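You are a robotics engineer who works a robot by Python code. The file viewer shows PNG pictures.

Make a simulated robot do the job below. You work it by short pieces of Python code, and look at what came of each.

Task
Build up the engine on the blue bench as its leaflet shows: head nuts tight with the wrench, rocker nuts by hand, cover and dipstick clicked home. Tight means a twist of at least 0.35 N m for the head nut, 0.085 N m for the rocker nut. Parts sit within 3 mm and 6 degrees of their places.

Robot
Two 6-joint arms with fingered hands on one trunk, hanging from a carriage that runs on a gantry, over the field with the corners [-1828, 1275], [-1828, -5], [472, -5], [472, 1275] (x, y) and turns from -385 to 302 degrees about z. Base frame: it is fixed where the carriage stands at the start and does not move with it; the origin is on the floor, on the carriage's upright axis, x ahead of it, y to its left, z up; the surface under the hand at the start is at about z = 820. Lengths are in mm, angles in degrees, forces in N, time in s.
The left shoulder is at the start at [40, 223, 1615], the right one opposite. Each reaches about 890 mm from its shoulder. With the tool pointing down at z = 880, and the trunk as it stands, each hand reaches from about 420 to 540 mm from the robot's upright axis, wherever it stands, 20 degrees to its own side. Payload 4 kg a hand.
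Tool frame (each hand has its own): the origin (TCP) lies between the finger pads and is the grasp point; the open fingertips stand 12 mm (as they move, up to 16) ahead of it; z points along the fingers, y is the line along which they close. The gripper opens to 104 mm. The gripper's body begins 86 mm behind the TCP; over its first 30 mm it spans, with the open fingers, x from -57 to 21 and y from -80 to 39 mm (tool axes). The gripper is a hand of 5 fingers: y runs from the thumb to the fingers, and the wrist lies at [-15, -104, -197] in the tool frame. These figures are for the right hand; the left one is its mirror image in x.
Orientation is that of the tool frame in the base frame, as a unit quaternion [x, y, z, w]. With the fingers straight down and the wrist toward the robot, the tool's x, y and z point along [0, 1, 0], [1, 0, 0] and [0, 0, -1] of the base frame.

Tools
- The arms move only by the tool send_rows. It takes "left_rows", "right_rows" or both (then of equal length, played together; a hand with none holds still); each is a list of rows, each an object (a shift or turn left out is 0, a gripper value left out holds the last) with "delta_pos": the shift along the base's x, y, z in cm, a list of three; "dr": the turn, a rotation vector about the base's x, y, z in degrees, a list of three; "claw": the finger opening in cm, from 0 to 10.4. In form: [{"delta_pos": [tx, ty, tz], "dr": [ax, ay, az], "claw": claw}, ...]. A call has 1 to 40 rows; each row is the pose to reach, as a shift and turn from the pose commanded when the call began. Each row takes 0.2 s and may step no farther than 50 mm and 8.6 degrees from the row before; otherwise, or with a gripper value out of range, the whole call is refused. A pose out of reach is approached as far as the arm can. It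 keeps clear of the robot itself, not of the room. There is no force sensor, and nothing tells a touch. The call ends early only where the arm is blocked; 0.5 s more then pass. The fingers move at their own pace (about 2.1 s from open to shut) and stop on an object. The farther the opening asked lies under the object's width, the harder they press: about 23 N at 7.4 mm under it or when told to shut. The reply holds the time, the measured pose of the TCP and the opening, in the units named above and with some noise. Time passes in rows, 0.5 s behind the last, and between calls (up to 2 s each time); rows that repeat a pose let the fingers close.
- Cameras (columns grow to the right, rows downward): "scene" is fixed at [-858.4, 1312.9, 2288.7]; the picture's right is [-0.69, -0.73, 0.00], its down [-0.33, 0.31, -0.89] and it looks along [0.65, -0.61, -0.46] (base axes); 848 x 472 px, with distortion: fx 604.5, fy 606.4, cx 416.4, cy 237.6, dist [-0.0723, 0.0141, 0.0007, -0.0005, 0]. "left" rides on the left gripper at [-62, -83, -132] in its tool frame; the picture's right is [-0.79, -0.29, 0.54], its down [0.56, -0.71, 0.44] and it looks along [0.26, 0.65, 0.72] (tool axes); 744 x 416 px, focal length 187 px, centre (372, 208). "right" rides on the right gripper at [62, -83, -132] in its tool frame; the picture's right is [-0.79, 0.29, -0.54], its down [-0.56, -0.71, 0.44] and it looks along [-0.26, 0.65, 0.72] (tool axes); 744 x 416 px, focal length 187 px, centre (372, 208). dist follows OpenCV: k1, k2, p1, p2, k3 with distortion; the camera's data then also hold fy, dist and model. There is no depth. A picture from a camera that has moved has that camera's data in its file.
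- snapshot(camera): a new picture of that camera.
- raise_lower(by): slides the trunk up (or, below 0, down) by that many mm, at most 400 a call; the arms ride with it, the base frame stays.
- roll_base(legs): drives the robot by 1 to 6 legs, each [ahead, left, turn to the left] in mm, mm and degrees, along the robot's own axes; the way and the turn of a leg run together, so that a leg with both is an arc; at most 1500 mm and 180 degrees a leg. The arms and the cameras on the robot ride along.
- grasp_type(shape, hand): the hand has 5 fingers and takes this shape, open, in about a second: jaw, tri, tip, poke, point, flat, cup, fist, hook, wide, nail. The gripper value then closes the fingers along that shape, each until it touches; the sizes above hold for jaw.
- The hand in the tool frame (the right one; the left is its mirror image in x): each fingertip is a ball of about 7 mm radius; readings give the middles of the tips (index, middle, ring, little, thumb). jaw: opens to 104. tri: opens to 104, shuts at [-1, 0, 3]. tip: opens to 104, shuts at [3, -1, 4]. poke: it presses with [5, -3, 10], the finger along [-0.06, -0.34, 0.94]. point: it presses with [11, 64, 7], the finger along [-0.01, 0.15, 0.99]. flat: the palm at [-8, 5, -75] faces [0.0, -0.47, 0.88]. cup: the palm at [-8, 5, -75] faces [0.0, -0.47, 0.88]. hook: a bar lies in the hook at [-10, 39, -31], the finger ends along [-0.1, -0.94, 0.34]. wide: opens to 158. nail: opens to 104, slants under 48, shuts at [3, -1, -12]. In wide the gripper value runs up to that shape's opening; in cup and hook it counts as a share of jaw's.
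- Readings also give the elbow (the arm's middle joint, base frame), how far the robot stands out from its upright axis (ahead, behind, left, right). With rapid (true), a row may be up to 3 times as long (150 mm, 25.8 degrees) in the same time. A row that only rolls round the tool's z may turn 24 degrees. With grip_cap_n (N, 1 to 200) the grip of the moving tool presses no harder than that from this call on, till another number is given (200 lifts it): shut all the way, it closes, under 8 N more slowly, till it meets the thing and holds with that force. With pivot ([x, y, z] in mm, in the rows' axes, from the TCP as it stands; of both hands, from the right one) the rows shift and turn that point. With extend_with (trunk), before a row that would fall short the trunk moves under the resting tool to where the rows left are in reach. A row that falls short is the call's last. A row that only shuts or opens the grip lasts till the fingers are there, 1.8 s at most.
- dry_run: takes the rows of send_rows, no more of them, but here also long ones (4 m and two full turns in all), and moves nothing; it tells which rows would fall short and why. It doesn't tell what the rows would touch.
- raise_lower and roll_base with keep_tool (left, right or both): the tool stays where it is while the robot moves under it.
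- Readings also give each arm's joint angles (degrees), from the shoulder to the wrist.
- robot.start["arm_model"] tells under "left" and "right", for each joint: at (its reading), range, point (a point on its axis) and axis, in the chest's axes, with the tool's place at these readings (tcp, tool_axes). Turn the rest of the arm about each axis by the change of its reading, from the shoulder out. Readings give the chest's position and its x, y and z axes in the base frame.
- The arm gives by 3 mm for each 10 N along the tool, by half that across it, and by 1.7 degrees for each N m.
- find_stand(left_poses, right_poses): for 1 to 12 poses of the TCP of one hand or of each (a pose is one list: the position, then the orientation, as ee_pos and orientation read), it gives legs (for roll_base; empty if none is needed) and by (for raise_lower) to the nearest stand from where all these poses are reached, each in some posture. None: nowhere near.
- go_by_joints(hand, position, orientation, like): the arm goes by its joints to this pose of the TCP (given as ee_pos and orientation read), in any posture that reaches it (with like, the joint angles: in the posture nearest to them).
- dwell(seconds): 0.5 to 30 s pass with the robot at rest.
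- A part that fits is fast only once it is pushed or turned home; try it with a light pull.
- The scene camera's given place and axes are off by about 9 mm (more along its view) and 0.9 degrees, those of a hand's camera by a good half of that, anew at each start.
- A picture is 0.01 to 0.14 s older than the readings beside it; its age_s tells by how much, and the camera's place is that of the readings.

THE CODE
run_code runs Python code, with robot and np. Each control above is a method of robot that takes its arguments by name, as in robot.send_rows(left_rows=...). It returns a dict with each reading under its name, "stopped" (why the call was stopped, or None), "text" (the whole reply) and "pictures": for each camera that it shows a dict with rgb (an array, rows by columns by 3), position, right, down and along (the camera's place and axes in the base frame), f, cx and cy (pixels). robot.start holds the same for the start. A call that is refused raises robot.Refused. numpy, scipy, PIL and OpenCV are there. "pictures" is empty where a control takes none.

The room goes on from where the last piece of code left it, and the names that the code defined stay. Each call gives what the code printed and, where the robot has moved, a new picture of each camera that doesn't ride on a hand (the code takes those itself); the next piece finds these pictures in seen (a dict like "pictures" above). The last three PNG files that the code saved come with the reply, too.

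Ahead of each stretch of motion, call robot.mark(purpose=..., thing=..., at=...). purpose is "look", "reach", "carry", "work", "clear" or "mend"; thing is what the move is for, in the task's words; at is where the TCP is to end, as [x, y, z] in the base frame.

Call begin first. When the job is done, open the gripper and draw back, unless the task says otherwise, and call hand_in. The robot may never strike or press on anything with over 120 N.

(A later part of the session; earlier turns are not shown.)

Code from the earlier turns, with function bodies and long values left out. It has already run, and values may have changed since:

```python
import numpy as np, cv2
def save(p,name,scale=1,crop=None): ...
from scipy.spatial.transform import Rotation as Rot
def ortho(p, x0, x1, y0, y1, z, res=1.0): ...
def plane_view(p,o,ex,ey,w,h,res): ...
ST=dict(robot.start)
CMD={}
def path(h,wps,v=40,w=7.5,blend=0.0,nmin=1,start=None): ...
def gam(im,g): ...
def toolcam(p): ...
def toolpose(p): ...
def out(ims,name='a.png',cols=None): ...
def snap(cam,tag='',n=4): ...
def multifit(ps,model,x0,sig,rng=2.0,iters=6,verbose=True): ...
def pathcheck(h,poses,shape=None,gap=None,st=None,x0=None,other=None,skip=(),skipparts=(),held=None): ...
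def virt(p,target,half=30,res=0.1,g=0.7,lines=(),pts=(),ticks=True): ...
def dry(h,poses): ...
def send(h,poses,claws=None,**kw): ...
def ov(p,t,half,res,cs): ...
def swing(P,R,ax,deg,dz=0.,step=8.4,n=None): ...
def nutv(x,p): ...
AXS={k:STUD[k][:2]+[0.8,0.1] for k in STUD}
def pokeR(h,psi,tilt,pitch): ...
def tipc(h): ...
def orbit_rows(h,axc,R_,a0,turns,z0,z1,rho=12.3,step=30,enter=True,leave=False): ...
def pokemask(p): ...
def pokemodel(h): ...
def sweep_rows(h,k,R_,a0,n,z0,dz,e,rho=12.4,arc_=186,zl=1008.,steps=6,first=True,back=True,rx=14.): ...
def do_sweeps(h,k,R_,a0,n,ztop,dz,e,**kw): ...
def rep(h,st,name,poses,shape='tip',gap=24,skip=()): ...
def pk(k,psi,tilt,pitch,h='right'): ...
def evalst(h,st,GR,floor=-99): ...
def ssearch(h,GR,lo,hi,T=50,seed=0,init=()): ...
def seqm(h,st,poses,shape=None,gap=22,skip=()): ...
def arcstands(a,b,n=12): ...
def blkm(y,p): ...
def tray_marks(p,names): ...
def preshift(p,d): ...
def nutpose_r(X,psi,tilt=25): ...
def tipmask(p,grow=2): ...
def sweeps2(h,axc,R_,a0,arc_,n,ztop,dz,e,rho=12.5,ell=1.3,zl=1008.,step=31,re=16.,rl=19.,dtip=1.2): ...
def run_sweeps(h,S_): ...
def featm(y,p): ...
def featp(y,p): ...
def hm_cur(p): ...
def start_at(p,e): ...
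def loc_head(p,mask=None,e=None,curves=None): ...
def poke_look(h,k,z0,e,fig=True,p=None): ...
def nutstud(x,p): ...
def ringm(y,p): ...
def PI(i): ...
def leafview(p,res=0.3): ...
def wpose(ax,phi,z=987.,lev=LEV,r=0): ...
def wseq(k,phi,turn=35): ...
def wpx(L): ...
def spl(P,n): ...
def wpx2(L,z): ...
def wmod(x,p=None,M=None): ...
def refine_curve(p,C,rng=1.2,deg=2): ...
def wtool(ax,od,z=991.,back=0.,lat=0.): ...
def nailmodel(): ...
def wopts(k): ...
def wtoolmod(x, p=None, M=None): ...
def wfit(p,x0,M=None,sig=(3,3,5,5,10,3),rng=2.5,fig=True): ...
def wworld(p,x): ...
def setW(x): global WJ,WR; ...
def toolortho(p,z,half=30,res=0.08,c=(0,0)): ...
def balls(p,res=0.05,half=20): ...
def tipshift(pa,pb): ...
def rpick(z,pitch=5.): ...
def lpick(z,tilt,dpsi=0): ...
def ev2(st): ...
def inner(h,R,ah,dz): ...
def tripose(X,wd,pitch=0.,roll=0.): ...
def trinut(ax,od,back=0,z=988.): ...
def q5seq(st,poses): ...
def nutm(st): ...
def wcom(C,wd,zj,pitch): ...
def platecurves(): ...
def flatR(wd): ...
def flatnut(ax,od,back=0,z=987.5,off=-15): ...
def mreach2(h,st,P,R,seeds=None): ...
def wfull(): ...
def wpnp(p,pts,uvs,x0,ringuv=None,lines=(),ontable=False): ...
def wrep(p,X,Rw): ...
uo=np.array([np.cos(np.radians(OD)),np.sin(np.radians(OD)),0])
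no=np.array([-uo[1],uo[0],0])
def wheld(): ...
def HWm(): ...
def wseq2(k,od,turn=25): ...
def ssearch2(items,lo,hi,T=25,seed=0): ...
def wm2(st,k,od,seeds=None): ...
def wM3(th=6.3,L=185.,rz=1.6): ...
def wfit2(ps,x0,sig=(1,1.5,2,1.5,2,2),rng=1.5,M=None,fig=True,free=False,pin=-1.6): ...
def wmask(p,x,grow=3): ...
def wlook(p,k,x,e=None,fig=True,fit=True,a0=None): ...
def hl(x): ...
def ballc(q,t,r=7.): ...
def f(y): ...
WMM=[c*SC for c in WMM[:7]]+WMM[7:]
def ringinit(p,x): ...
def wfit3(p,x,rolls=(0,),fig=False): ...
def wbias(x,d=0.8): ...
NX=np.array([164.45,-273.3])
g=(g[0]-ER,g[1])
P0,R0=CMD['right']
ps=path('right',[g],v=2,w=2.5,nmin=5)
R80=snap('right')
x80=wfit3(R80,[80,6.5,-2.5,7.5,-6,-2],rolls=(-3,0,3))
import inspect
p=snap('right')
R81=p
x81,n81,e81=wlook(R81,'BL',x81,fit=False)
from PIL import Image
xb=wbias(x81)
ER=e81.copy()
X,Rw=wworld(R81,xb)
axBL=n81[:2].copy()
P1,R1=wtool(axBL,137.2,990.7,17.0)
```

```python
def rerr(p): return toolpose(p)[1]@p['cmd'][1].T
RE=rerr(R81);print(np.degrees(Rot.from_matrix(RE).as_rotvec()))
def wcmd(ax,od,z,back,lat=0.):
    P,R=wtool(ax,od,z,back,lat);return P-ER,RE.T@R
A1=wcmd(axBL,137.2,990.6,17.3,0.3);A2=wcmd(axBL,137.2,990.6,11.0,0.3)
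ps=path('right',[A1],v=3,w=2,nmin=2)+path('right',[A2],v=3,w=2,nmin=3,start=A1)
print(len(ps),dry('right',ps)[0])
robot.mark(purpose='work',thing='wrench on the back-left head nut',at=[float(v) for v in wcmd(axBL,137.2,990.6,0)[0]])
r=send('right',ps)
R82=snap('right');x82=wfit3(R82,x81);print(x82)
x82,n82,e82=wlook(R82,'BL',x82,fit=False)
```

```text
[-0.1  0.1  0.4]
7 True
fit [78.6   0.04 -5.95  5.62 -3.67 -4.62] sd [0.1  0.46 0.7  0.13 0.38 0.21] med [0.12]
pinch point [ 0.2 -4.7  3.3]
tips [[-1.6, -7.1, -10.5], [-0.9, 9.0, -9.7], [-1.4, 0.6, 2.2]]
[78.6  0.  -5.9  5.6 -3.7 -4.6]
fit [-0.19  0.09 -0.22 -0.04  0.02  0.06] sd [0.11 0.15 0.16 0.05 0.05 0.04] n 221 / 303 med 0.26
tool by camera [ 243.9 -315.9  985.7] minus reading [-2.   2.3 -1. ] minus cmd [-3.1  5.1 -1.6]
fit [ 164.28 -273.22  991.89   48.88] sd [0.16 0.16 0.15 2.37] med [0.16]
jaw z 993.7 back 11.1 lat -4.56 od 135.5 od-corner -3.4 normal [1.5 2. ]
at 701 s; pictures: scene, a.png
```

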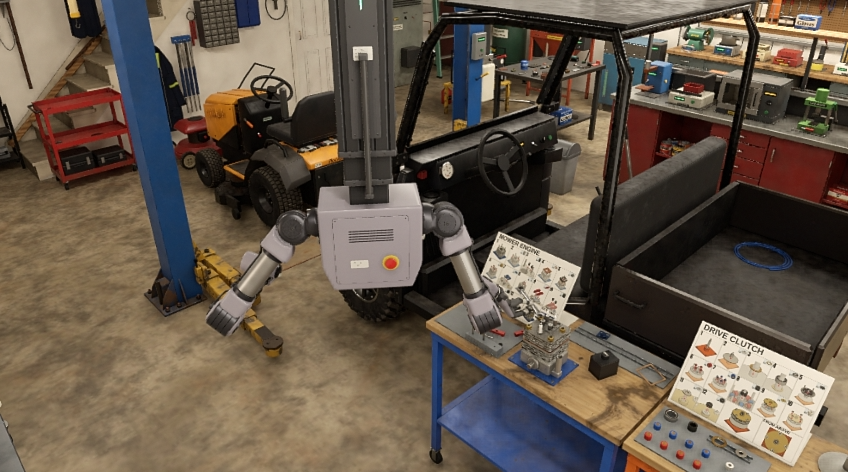

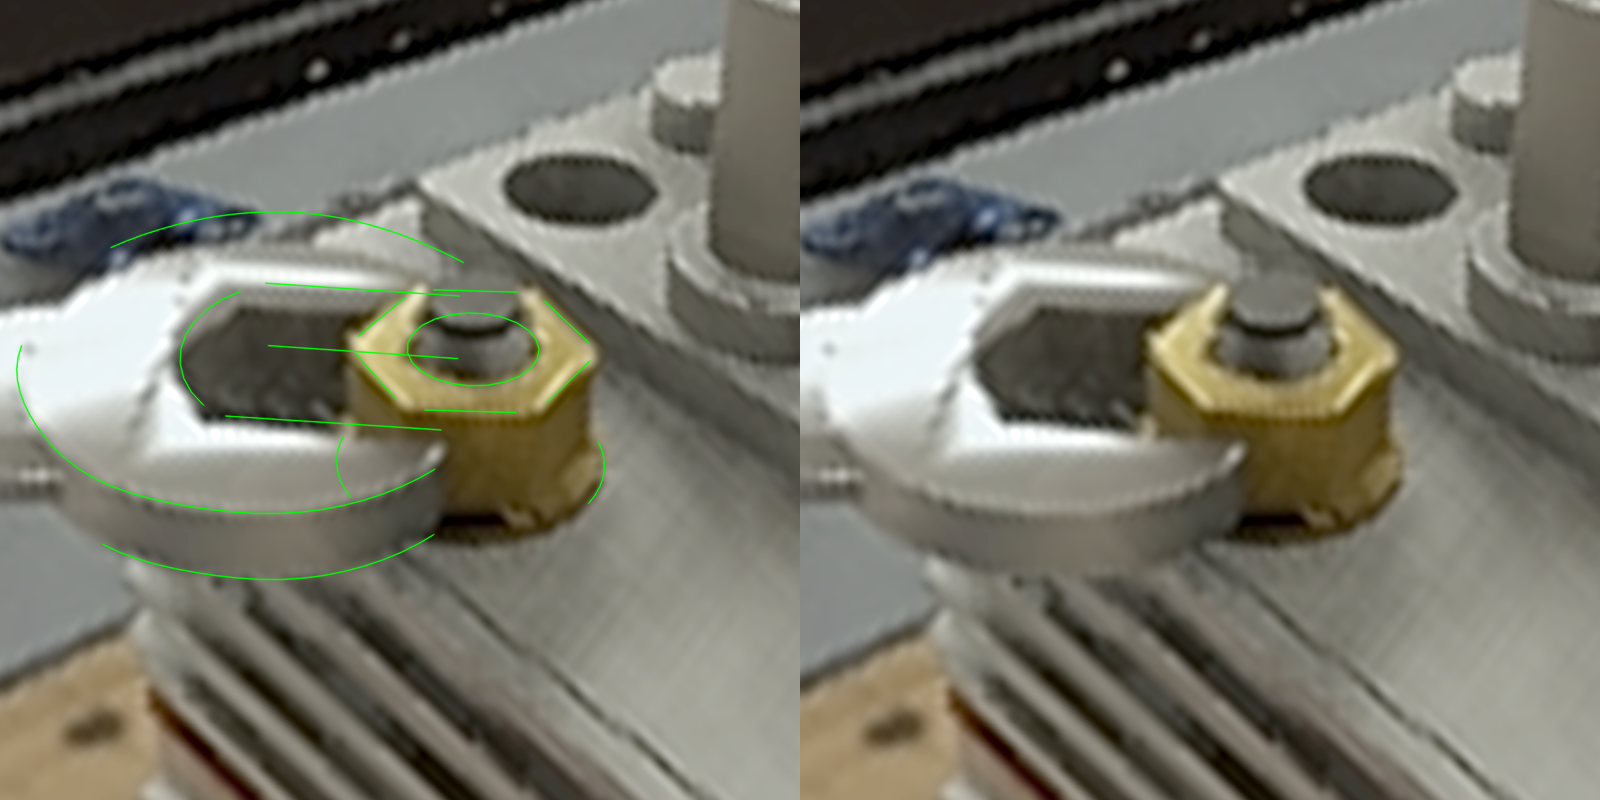

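```python
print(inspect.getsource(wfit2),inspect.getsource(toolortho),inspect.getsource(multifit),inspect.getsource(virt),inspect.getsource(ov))
def crop(p,c,h,s=10):
    a=Image.fromarray(p['rgb']).crop((c[0]-h[0],c[1]-h[1],c[0]+h[0],c[1]+h[1])).resize((2*h[0]*s,2*h[1]*s),Image.BICUBIC);return np.array(a)
out([crop(R81,(300,190),(50,45),8),crop(R82,(300,190),(50,45),8)],'a.png')
out([crop(R81,(395,265),(70,55),6),crop(R82,(395,265),(70,55),6)],'b.png')
print(R81['tips'],R82['tips'])
```

```text
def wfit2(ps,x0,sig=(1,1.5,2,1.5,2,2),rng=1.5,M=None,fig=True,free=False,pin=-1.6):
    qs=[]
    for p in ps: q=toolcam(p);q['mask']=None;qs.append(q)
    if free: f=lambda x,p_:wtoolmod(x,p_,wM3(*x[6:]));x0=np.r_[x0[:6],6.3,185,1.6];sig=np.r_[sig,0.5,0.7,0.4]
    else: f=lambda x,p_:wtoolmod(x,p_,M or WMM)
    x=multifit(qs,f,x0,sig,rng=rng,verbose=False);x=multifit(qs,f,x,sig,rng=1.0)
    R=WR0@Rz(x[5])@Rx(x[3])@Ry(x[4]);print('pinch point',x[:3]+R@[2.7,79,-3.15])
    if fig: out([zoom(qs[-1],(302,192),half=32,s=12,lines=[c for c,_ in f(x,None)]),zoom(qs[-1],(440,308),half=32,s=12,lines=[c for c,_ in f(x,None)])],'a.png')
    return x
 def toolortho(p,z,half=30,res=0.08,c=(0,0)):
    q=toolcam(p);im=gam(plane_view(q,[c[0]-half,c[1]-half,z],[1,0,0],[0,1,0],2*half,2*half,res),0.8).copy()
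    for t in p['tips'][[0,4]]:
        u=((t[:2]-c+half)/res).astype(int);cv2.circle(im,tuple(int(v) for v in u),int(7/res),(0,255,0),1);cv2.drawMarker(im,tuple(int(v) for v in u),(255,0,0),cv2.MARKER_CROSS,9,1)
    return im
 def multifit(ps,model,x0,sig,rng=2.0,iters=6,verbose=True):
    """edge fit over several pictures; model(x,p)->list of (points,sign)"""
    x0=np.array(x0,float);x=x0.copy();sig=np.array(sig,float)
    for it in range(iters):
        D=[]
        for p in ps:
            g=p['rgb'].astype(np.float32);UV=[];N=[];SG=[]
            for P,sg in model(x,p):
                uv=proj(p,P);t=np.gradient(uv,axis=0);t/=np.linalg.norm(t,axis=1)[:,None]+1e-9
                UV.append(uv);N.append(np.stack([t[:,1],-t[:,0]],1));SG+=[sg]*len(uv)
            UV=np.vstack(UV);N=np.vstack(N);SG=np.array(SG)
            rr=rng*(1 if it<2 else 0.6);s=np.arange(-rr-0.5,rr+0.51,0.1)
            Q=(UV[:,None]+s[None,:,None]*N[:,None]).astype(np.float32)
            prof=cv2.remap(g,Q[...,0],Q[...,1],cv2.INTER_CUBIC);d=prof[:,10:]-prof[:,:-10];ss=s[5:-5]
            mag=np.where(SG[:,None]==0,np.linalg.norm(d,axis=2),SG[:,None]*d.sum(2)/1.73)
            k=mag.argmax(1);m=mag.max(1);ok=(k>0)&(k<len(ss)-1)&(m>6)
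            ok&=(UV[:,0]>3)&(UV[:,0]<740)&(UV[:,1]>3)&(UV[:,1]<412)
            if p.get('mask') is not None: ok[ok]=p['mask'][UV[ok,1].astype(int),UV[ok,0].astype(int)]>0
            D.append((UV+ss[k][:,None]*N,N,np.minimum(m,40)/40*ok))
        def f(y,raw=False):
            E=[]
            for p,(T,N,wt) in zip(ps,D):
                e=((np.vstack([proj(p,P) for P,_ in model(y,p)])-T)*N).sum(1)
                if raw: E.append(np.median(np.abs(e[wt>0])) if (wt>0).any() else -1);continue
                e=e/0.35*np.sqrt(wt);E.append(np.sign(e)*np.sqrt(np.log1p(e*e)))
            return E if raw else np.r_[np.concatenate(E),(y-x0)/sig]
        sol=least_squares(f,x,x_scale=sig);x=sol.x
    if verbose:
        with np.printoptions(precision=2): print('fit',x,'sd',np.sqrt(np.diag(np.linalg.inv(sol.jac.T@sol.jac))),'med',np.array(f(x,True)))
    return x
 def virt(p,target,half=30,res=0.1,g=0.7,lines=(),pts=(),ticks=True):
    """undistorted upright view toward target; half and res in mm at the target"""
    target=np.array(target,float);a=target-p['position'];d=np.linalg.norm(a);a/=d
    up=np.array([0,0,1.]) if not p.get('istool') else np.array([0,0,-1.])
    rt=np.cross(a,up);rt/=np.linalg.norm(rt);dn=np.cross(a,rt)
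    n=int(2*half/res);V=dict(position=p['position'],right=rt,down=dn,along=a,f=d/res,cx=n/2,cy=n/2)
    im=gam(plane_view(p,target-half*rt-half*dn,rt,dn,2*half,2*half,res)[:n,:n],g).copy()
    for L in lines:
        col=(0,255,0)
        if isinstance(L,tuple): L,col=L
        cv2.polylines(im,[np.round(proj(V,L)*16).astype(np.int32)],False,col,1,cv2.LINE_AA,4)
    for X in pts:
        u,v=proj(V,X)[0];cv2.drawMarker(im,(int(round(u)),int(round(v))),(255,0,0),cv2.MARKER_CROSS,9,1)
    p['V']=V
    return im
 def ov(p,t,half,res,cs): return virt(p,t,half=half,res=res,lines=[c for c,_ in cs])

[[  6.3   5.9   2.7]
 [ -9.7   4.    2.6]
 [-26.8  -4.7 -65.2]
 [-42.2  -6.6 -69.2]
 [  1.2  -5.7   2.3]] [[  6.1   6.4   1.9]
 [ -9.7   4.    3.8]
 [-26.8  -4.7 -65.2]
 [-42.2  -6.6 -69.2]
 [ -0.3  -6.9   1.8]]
at 701 s; pictures: a.png, b.png
```

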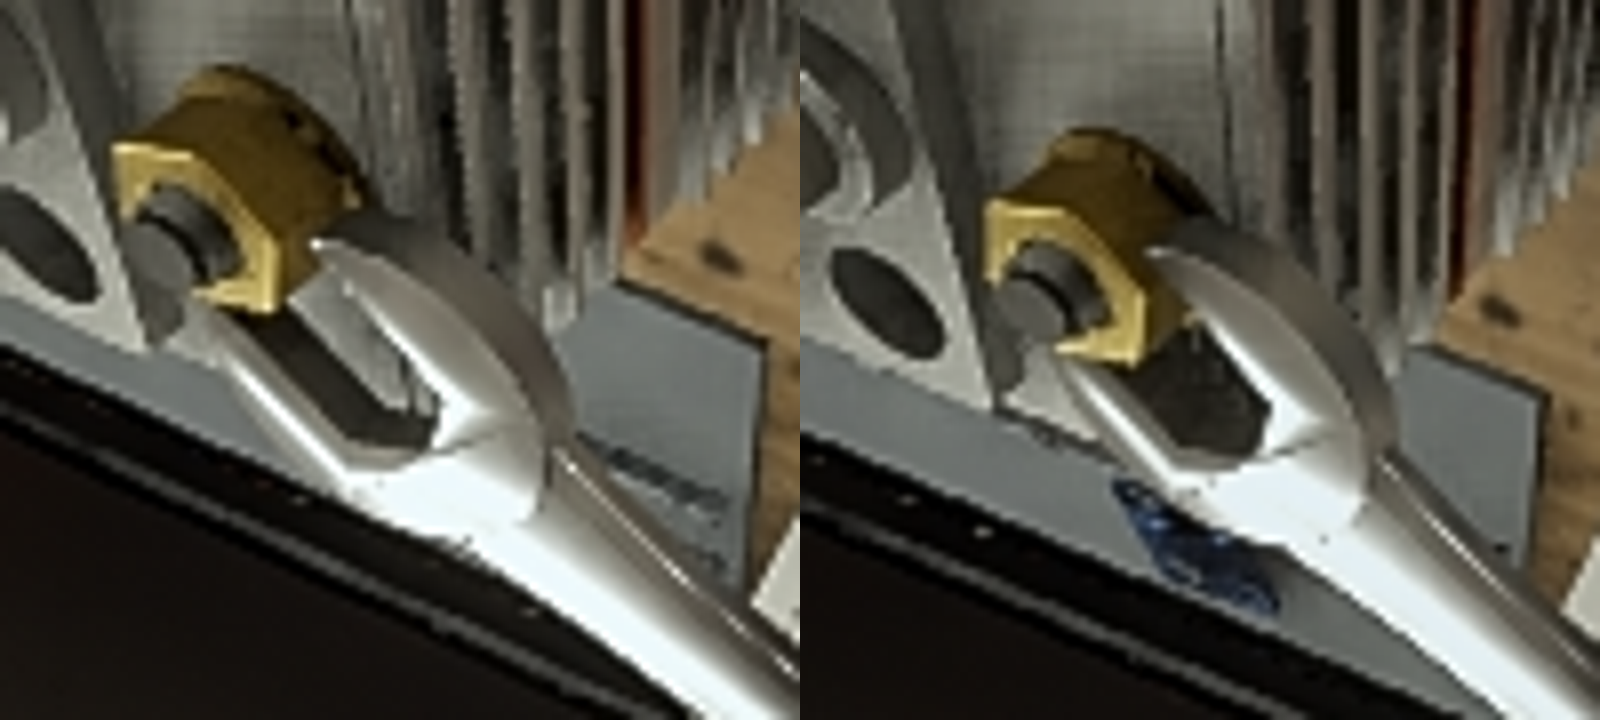

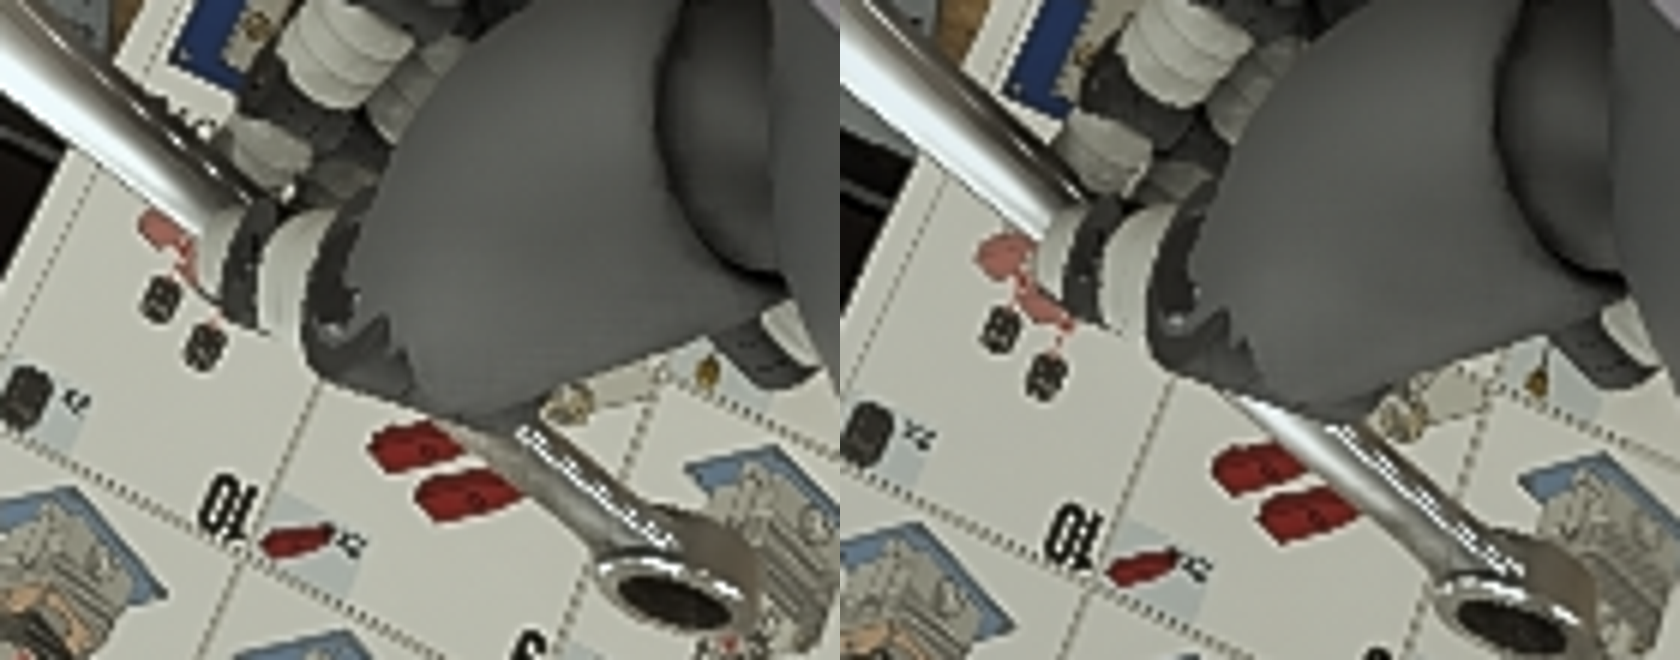

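```python
def wfit4(p,x0,sd=0.3,sp=2.5,rng=2.5,M=None,verbose=True):
    """fit with the depth along the camera ray held near x0's"""
    q=toolcam(p);q['mask']=None;x0=np.array(x0,float)
    r=x0[:3]-q['position'];r/=np.linalg.norm(r);a=np.cross(r,[0,1,0]);a/=np.linalg.norm(a);b=np.cross(r,a);Bm=np.stack([a,b,r],1)
    g=lambda y:np.r_[x0[:3]+Bm@y[:3],y[3:]]
    y=multifit([q],lambda y,p_:wtoolmod(g(y),p_,M or WMM),np.r_[0,0,0,x0[3:]],(sp,sp,sd,1.5,3,1.5),rng=rng,verbose=False)
    y=multifit([q],lambda y,p_:wtoolmod(g(y),p_,M or WMM),y,(sp,sp,sd,1.5,3,1.5),rng=1.0,verbose=verbose)
    return g(y)
x82=wfit4(R82,x81+[-2,0.3,0,0.3,0,0],rng=1.5);print(x82)
x82,n82,e82=wlook(R82,'BL',x82,fit=False)
for d in (-2,-1,0,1,2):
    X,Rw=wworld(R82,wbias(x82,d));print(d,X[2].round(1),((X-np.r_[n82[:2],X[2]])@(Rw@no)).round(2),((X-np.r_[n82[:2],X[2]])@(Rw@uo)).round(2))
print([np.round(c[[0,-1]],1).tolist() for c in WMM[:7]]);print(uo,no)
```

```text
fit [ 0.2  -1.02  0.14  6.84 -0.65 -2.71] sd [0.09 0.04 0.28 0.06 0.21 0.1 ] med [0.19]
[78.5  4.  -1.9  6.8 -0.6 -2.7]
fit [ 0.01  0.05 -0.11 -0.    0.03  0.03] sd [0.12 0.14 0.17 0.05 0.05 0.04] n 221 / 303 med 0.23
tool by camera [ 244.  -315.8  985.7] minus reading [-1.9  2.4 -1. ] minus cmd [-3.   5.2 -1.5]
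fit [ 164.29 -273.19  991.87   49.1 ] sd [0.16 0.16 0.15 2.38] med [0.19]
jaw z 989.6 back 12.2 lat -0.40 od 137.4 od-corner -1.7 normal [-1.2 -0.1]
-2 990.7 -2.05 -11.95
-1 990.2 -1.22 -12.05
0 989.6 -0.4 -12.16
1 989.1 0.42 -12.26
2 988.5 1.24 -12.36
[[[10.2, 3.7, 0.0], [6.1, -11.6, 0.0]], [[-6.8, 8.4, 0.0], [-10.9, -7.2, 0.0]], [[9.4, 5.8, 0.0], [-5.3, 9.9, 0.0]], [[17.4, 16.0, 0.0], [10.9, -12.8, 0.0]], [[4.5, 23.4, 0.0], [-15.3, -6.0, 0.0]], [[10.2, 3.7, -6.3], [6.1, -11.6, -6.3]], [[-12.7, 18.3, -6.3], [-15.3, -6.0, -6.3]]]
[-0.3 -1.   0. ] [ 1.  -0.3  0. ]
at 701 s; pictures: a.png
```

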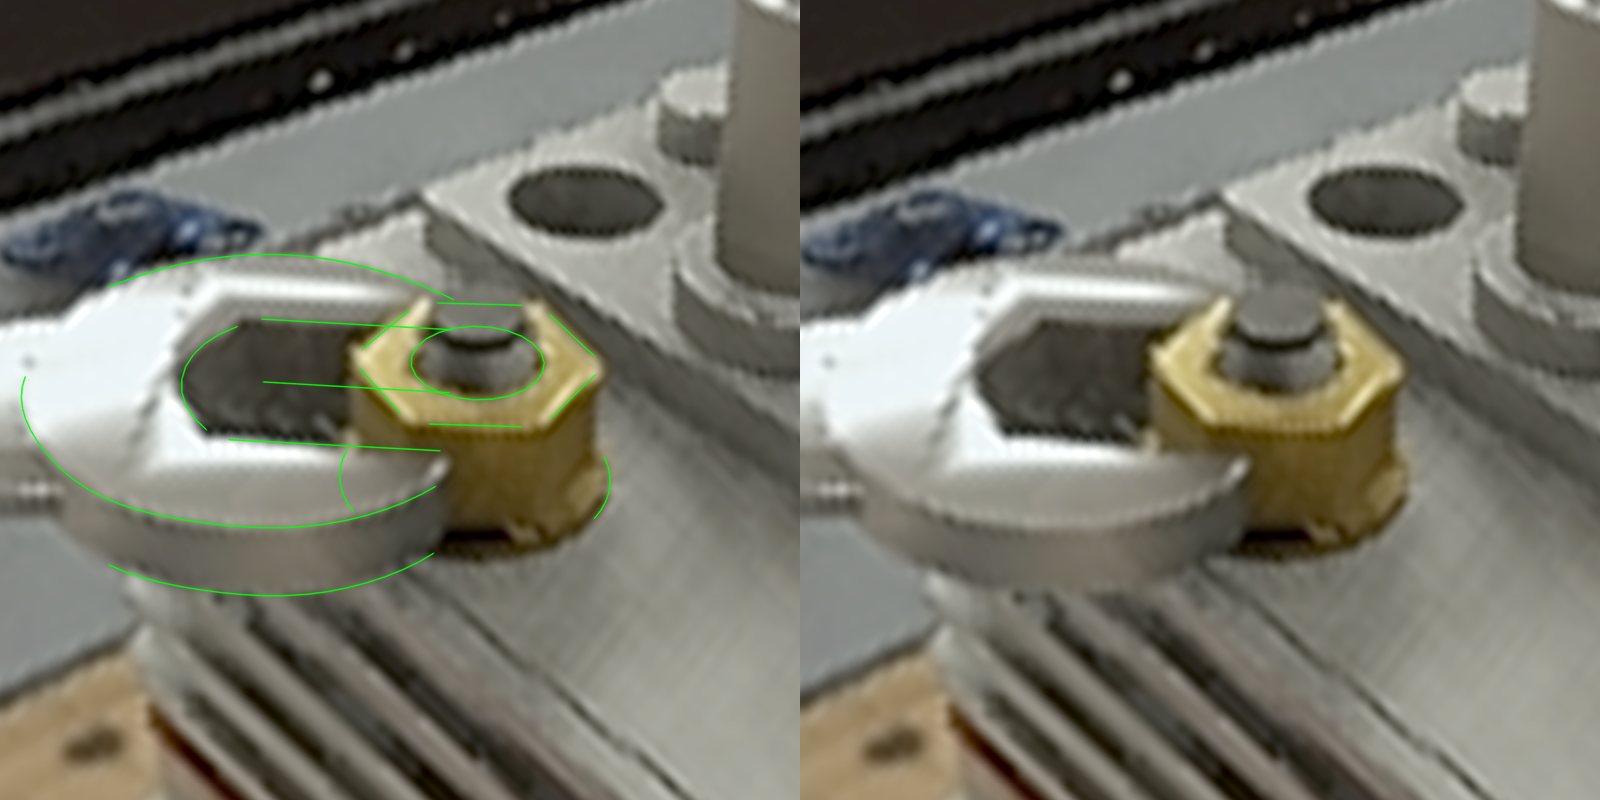

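```python
xb=wbias(x82,0.45);setW(xb);ER=e82.copy();RE=rerr(R82);axBL=n82[:2].copy()
A1=wcmd(axBL,137.6,990.7,11.5,0.);A2=wcmd(axBL,137.6,990.7,6.,0.)
print(A1[0]-CMD['right'][0],A2[0]-CMD['right'][0])
ps=path('right',[A1,A2],v=2.5,w=2,nmin=3);print(len(ps))
r=send('right',ps)
R83=snap('right');x83=wfit4(R83,x82,rng=1.5);print(x83)
x83,n83,e83=wlook(R83,'BL',x83,fit=False);print(R83['tips'][[0,1,4]])
```

```text
[-0.5  0.7 -0.1] [-4.5  4.5 -0.1]
5
fit [-0.06 -0.93  0.35  7.12  0.02 -2.74] sd [0.1  0.04 0.29 0.06 0.21 0.1 ] med [0.2]
[78.6  5.  -2.1  7.1  0.  -2.7]
fit [-0.05  0.05 -0.15 -0.02  0.04  0.03] sd [0.1  0.14 0.16 0.04 0.04 0.04] n 227 / 315 med 0.22
tool by camera [ 240.3 -311.2  986.6] minus reading [-2.2  1.3 -0.5] minus cmd [-2.2  5.3 -0.6]
fit [ 164.29 -273.15  991.83   50.1 ] sd [0.17 0.18 0.15 2.38] med [0.11]
jaw z 990.5 back 6.2 lat -1.49 od 137.4 od-corner -2.7 normal [-0.8 -0.3]
[[ 6.1  6.4  1.9]
 [-9.7  4.   3.8]
 [-0.3 -6.9  1.8]]
at 702 s; pictures: scene, a.png
```

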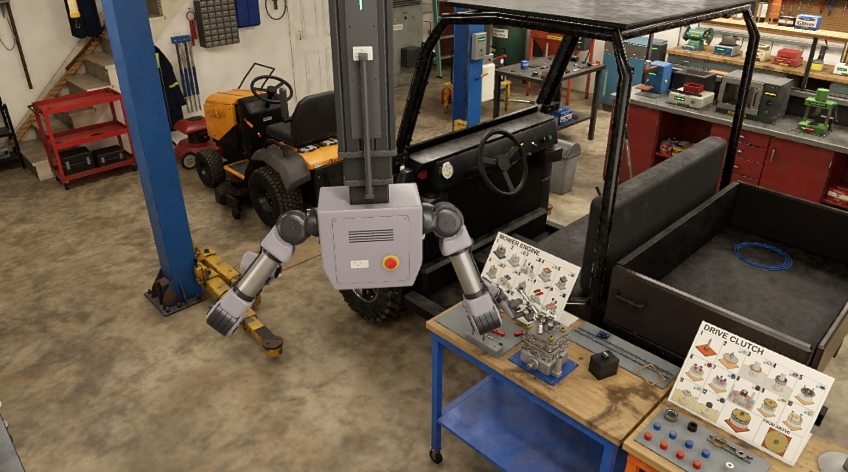

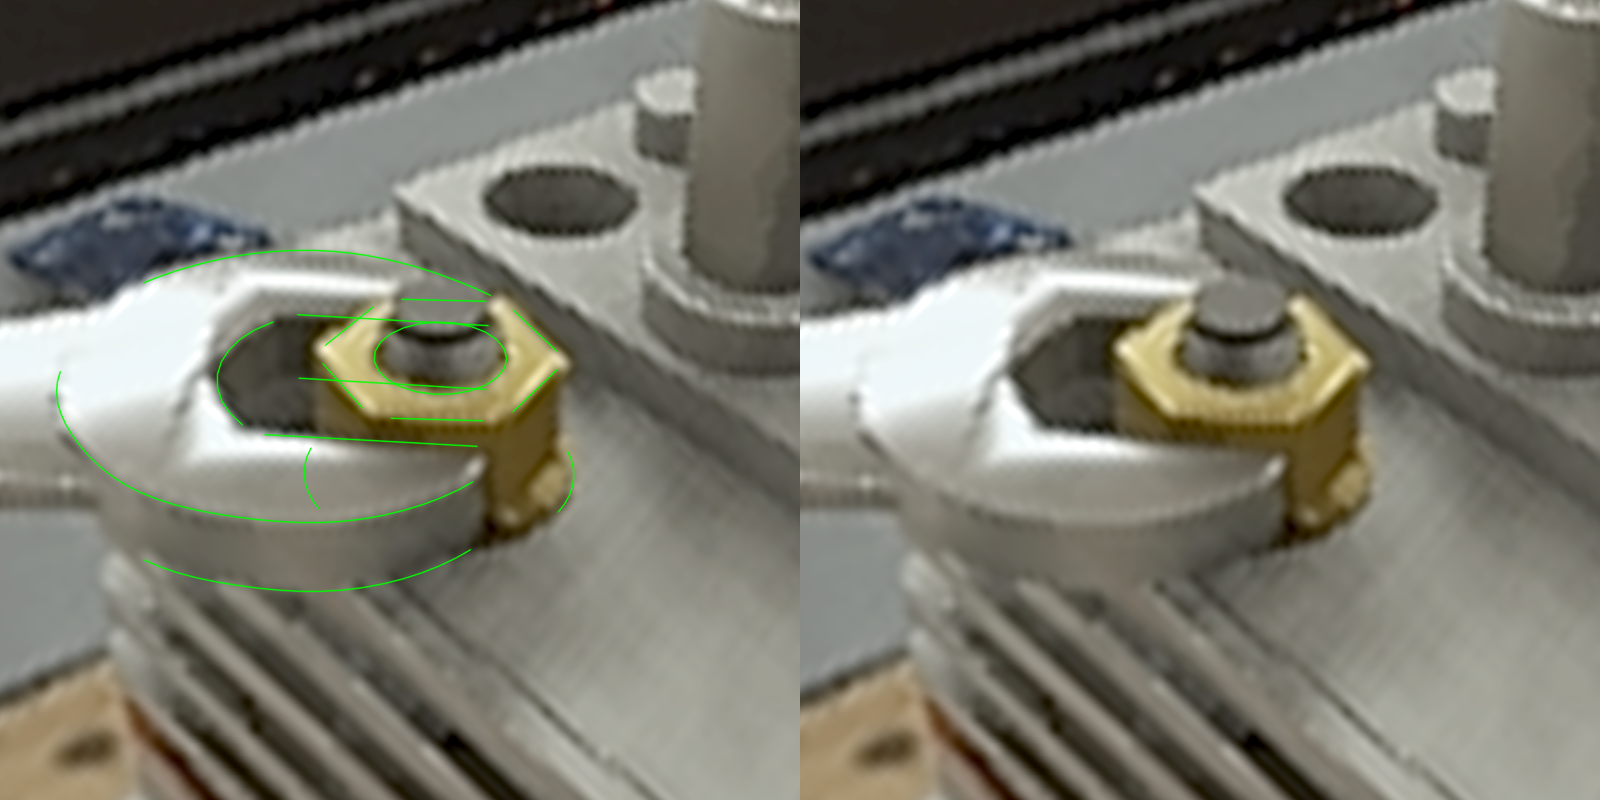

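```python
xb=wbias(x83,1.6);setW(xb);ER=e83.copy();RE=rerr(R83);axBL=n83[:2].copy()
X,Rw=wworld(R83,xb);u=Rw@uo;u[2]=0
P0,R0=CMD['right'];A=(P0+u*5.8,R0)
ps=path('right',[A],v=3,w=2,nmin=3)
r=send('right',ps,grip_cap_n=8)
R84=snap('right');x84=wfit4(R84,xb,rng=1.5);print(x84)
x84,n84,e84=wlook(R84,'BL',x84,fit=False);print(R84['tips'][[0,1,4]])
```

```text
fit [ 0.22 -0.14  0.21  7.44 -0.72 -3.25] sd [0.09 0.05 0.29 0.06 0.21 0.1 ] med [0.2]
[78.5  6.1 -0.7  7.4 -0.7 -3.2]
fit [-0.3   0.1   0.11  0.03 -0.05  0.09] sd [0.1  0.15 0.16 0.05 0.05 0.04] n 236 / 311 med 0.21
tool by camera [ 235.8 -307.7  986.3] minus reading [-2.3  1.4 -0.8] minus cmd [-2.4  4.9 -0.9]
fit [ 164.52 -273.14  991.71   47.5 ] sd [0.24 0.21 0.19 6.  ] med [0.4]
jaw z 988.9 back 0.8 lat 0.81 od 137.0 od-corner -0.5 normal [-0.9  0.5]
[[ 5.6  5.2  3.7]
 [-9.9  3.   4.4]
 [ 0.5 -6.3  1.7]]
at 703 s; pictures: scene, a.png
```

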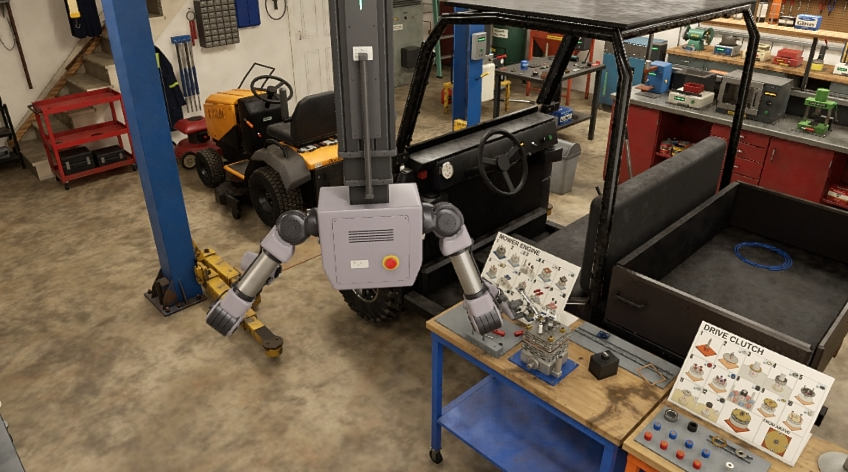

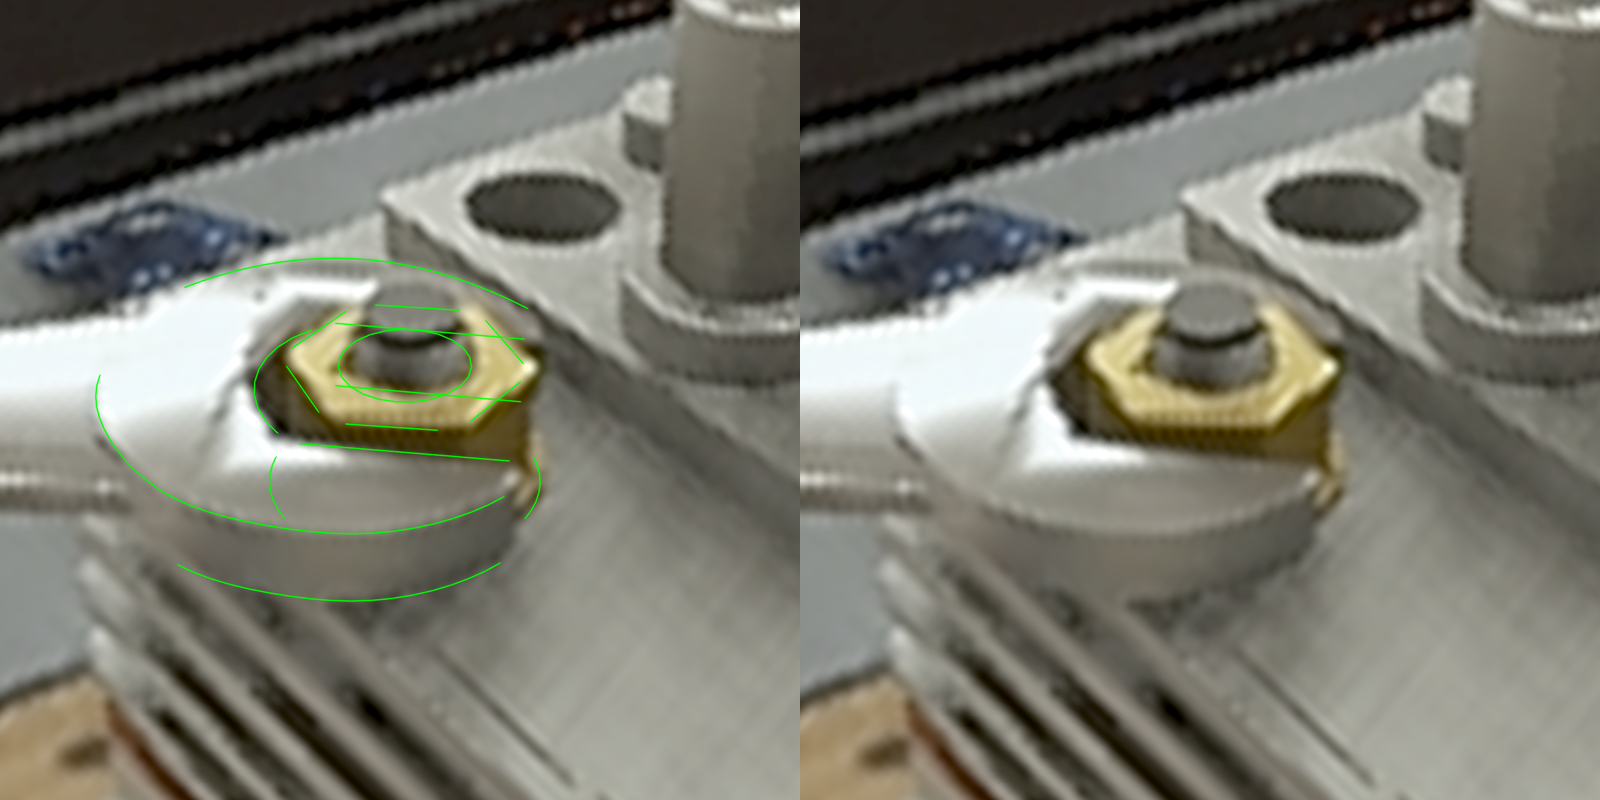

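```python
ER=e84.copy();e_free=e84.copy();axBL=np.array([164.4,-273.2])
def wturn(ax,deg,rate=3.5):
    P0,R0=CMD['right'];ps=swing(P0,R0,ax-e_free[:2],deg,step=rate);return send('right',ps)
def wread(k,x,a0=None,rng=2.5):
    p=snap('right');x=wfit4(p,x,rng=rng,verbose=False);print('grip',x)
    import io,contextlib
    f=io.StringIO()
    with contextlib.redirect_stdout(f): x,n,e=wlook(p,k,x,fit=False,a0=a0)
    print(f.getvalue().split('\n')[-2]);Rt=toolpose(p)[1]
    print('nut',n,'give in tool axes',(e-e_free)@Rt,'rot err',np.degrees(Rot.from_matrix(rerr(p)).as_rotvec()),'tips',p['tips'][[0,1,4]].tolist())
    return p,x,n,e
wturn(axBL,-9)
R85,x85,n85,e85=wread('BL',x84)
```

```text
grip [78.5  5.8 -0.4  7.5 -0.6 -3.1]
jaw z 989.4 back 1.3 lat -0.27 od 128.0 od-corner -9.5 normal [-0.8  0.4]
nut [ 164.5 -273.1  991.7   47.5] give in tool axes [-0.7  0.1 -1. ] rot err [0.1 0.2 0.3] tips [[5.6, 5.2, 3.7], [-9.9, 3.0, 4.4], [0.5, -6.3, 1.7]]
at 704 s; pictures: scene, a.png
```

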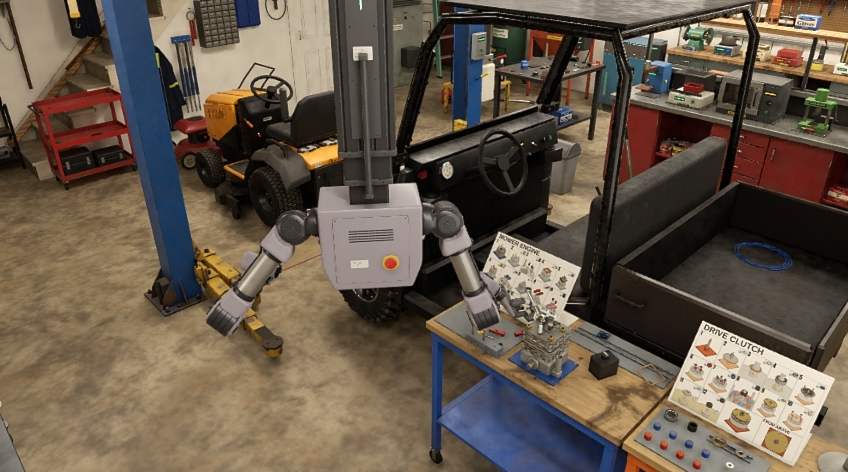

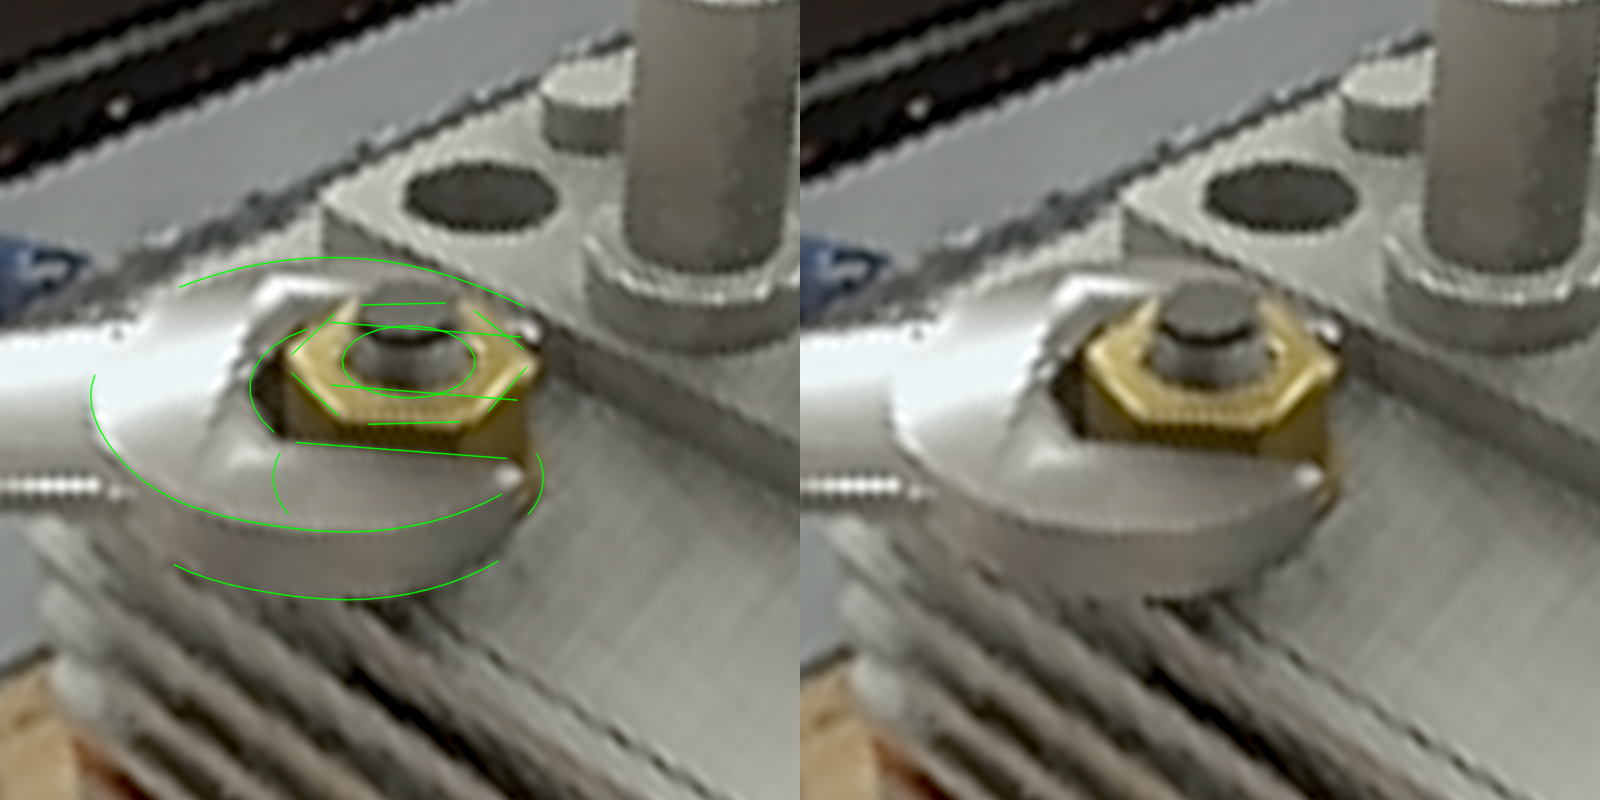

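```python
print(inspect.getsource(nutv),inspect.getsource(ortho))
def nutang(p,k,a0):
    m=p.get('mask');p['mask']=None
    n=multifit([p],lambda x,p_:nutv(x,p_)[:7],np.r_[AXS[k]-[0.4,0.0],991.85,a0],[0.3,0.3,0.15,8],rng=1.3,verbose=False);p['mask']=m;return n
for p in (R81,R83,R84,R85): print(nutang(p,'BL',47))
out([ortho(p,(164.4,-273.2),991.5,20,0.05) if False else gam(plane_view(p,[144.4,-253.2,991.5],[1,0,0],[0,-1,0],40,40,0.08),0.8) for p in (R81,R84,R85)],'a.png')
```

```text
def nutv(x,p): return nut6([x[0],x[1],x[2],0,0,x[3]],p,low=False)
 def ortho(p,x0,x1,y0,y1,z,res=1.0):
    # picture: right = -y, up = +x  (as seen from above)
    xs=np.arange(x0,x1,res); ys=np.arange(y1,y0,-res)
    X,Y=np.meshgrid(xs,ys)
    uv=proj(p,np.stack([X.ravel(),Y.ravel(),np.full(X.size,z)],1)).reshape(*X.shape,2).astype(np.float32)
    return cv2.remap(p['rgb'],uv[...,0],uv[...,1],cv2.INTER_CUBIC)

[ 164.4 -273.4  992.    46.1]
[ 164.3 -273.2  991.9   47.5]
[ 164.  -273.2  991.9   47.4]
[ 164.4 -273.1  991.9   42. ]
at 704 s; pictures: a.png
```

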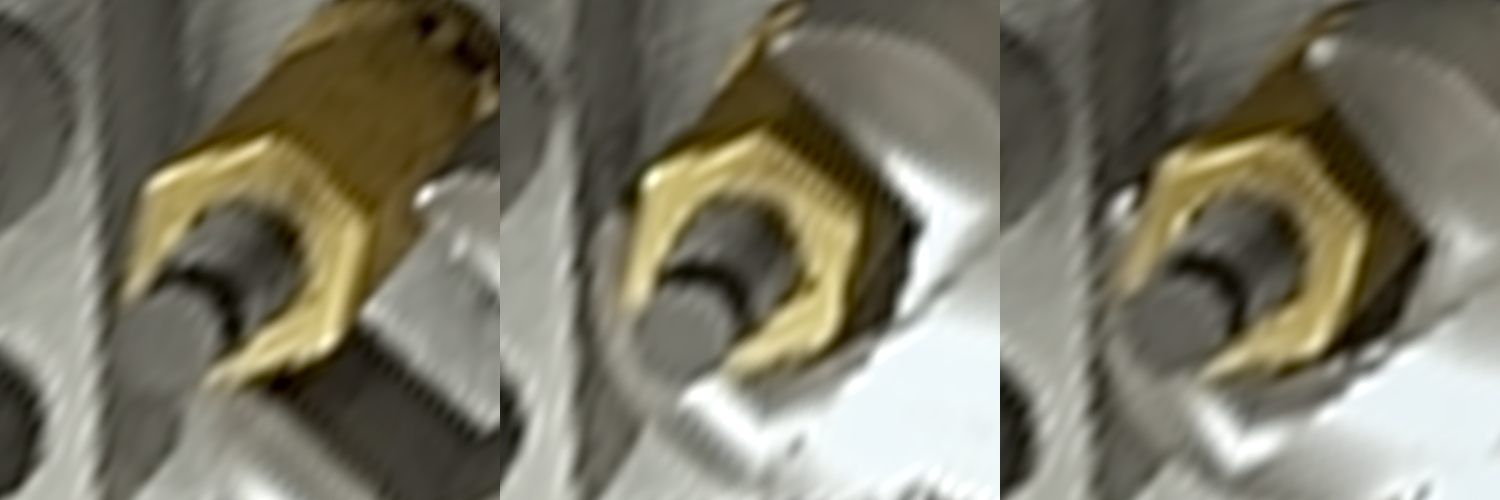

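```python
def wread(k,x,a0,rng=2.5):
    p=snap('right');x=wfit4(p,x,rng=rng,verbose=False);print('grip',x)
    import io,contextlib
    f=io.StringIO()
    with contextlib.redirect_stdout(f): x,n,e=wlook(p,k,x,fit=False,a0=a0)
    print(f.getvalue().split('\n')[-2]);Rt=toolpose(p)[1]
    n=nutang(p,k,a0);n=nutang(p,k,n[3])
    print('nut',n,'give in tool axes',(e-e_free)@Rt,'rot err',np.degrees(Rot.from_matrix(rerr(p)).as_rotvec()),'tips',p['tips'][[0,1,4]].tolist())
    return p,x,n,e
wturn(axBL,-10)
R86,x86,n86,e86=wread('BL',x85,33)
```

```text
grip [78.4  5.9 -0.3  8.2 -0.7 -2.6]
jaw z 989.2 back 1.4 lat -0.31 od 118.5 od-corner -4.5 normal [-1.1  0.8]
nut [ 164.5 -273.2  991.8   32. ] give in tool axes [-0.8  0.4 -1.1] rot err [0.4 0.2 0.3] tips [[5.6, 5.2, 3.7], [-9.9, 3.0, 4.4], [0.5, -6.3, 1.7]]
at 706 s; pictures: scene, a.png
```

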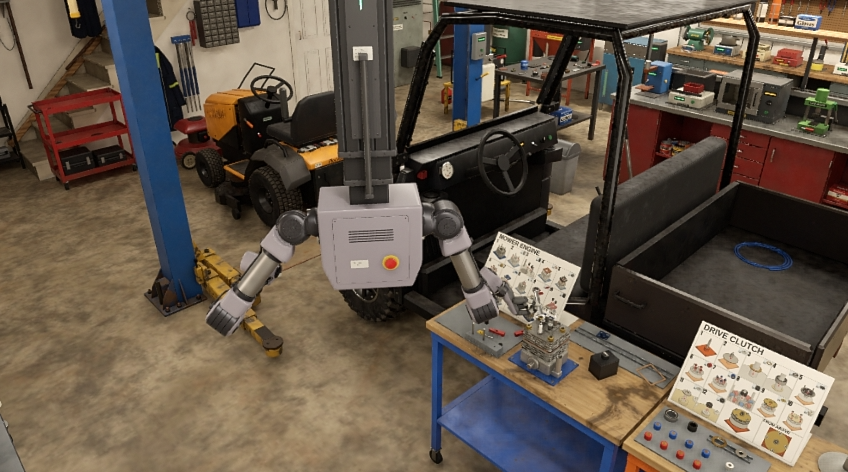

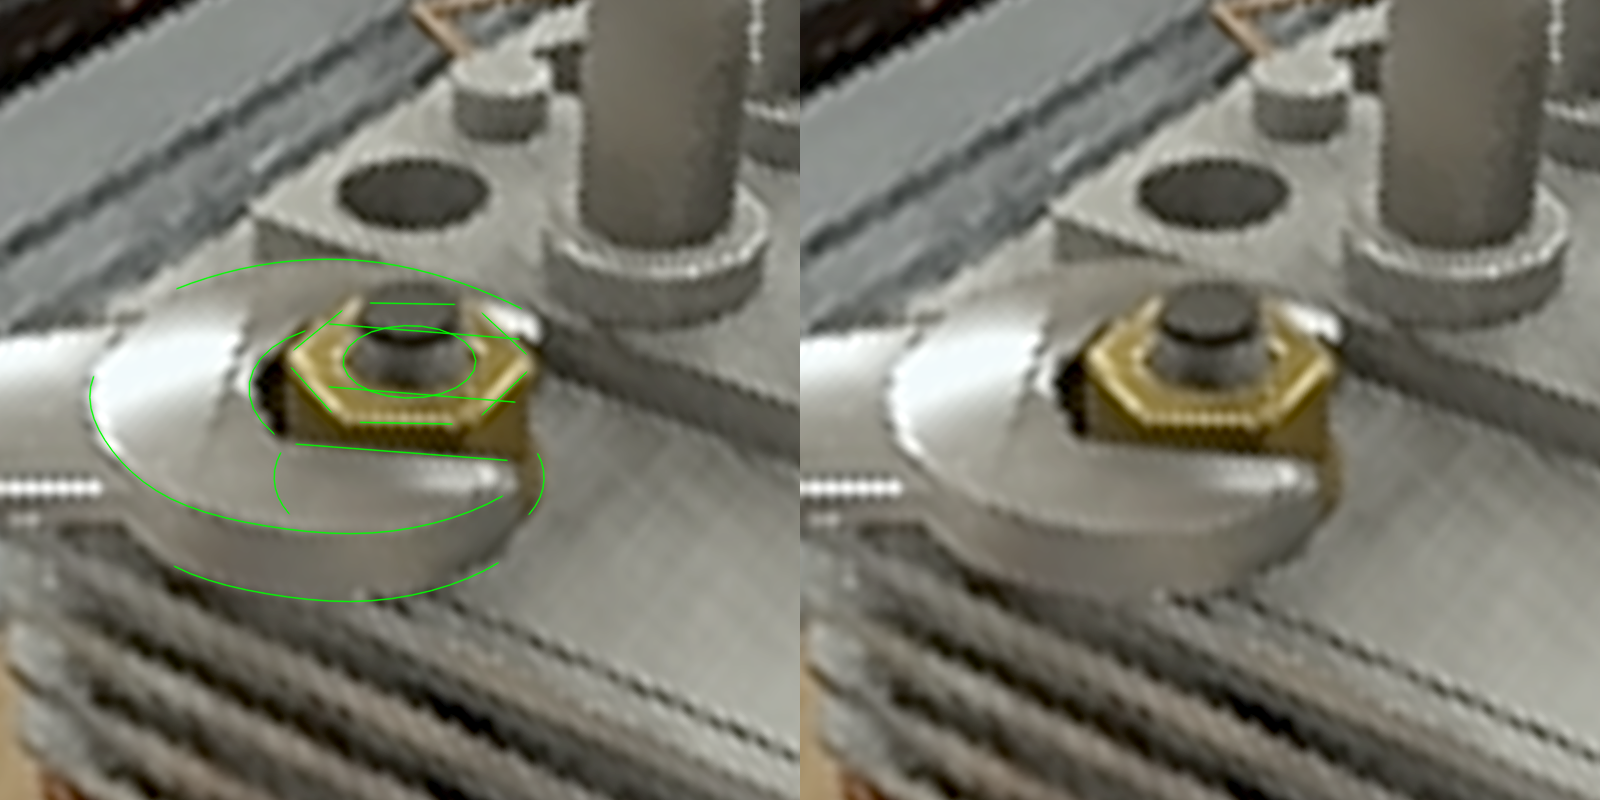

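```python
P0,R0=CMD['right']
ps=swing(P0,R0,axBL-e_free[:2],-50,step=5)
print(dry('right',ps))
for i in (2,5,8,10): print(i,pathcheck('right',[(ps[i][0]+e_free,ps[i][1])],'tri',0))
wturn(axBL,-12)
R87,x87,n87,e87=wread('BL',x86,21)
```

```text
(False, 'right hand would fall short: row 11 (row 11: the arm is stretched; short by 4.0 mm and 3.0 degrees; the last pose is in reach with the trunk moved by -100.0 mm; with extend_with the robot looks for a place from which the rows are in reach)')
2 {'margin': 26.7, 'clear': (25.3, 'head', 'indextip', 0), 'jump': 10, 'n': 1, 'x': array([  2.3,  23. ,  65.9, -25.6, -88.3, -74.2])}
5 {'margin': 23.3, 'clear': (22.0, 'head', 'index', 0), 'jump': 25, 'n': 1, 'x': array([ 12.5,  25. ,  50.9, -20.6, -91.7, -67. ])}
8 {'margin': 19.4, 'clear': (20.8, 'head', 'index', 0), 'jump': 49, 'n': 1, 'x': array([ 26.4,  27.1,  27.4, -17.3, -89.1, -59.4])}
10 {'margin': -113.4, 'clear': (22.1, 'head', 'index', 0), 'jump': 74, 'n': 1, 'x': array([ 41.6,  28.5,   2. , -20. , -80.2, -53.8])}
grip [78.2  6.5 -0.5  8.8 -0.7 -2.4]
jaw z 990.0 back 1.3 lat -1.51 od 106.9 od-corner -2.5 normal [-1.2  1.8]
nut [ 164.6 -273.4  991.9   17.5] give in tool axes [-0.9 -1.2 -2.3] rot err [0.1 0.2 0.6] tips [[5.6, 5.2, 3.7], [-9.9, 3.0, 4.4], [0.5, -6.3, 1.7]]
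at 707 s; pictures: scene, a.png
```

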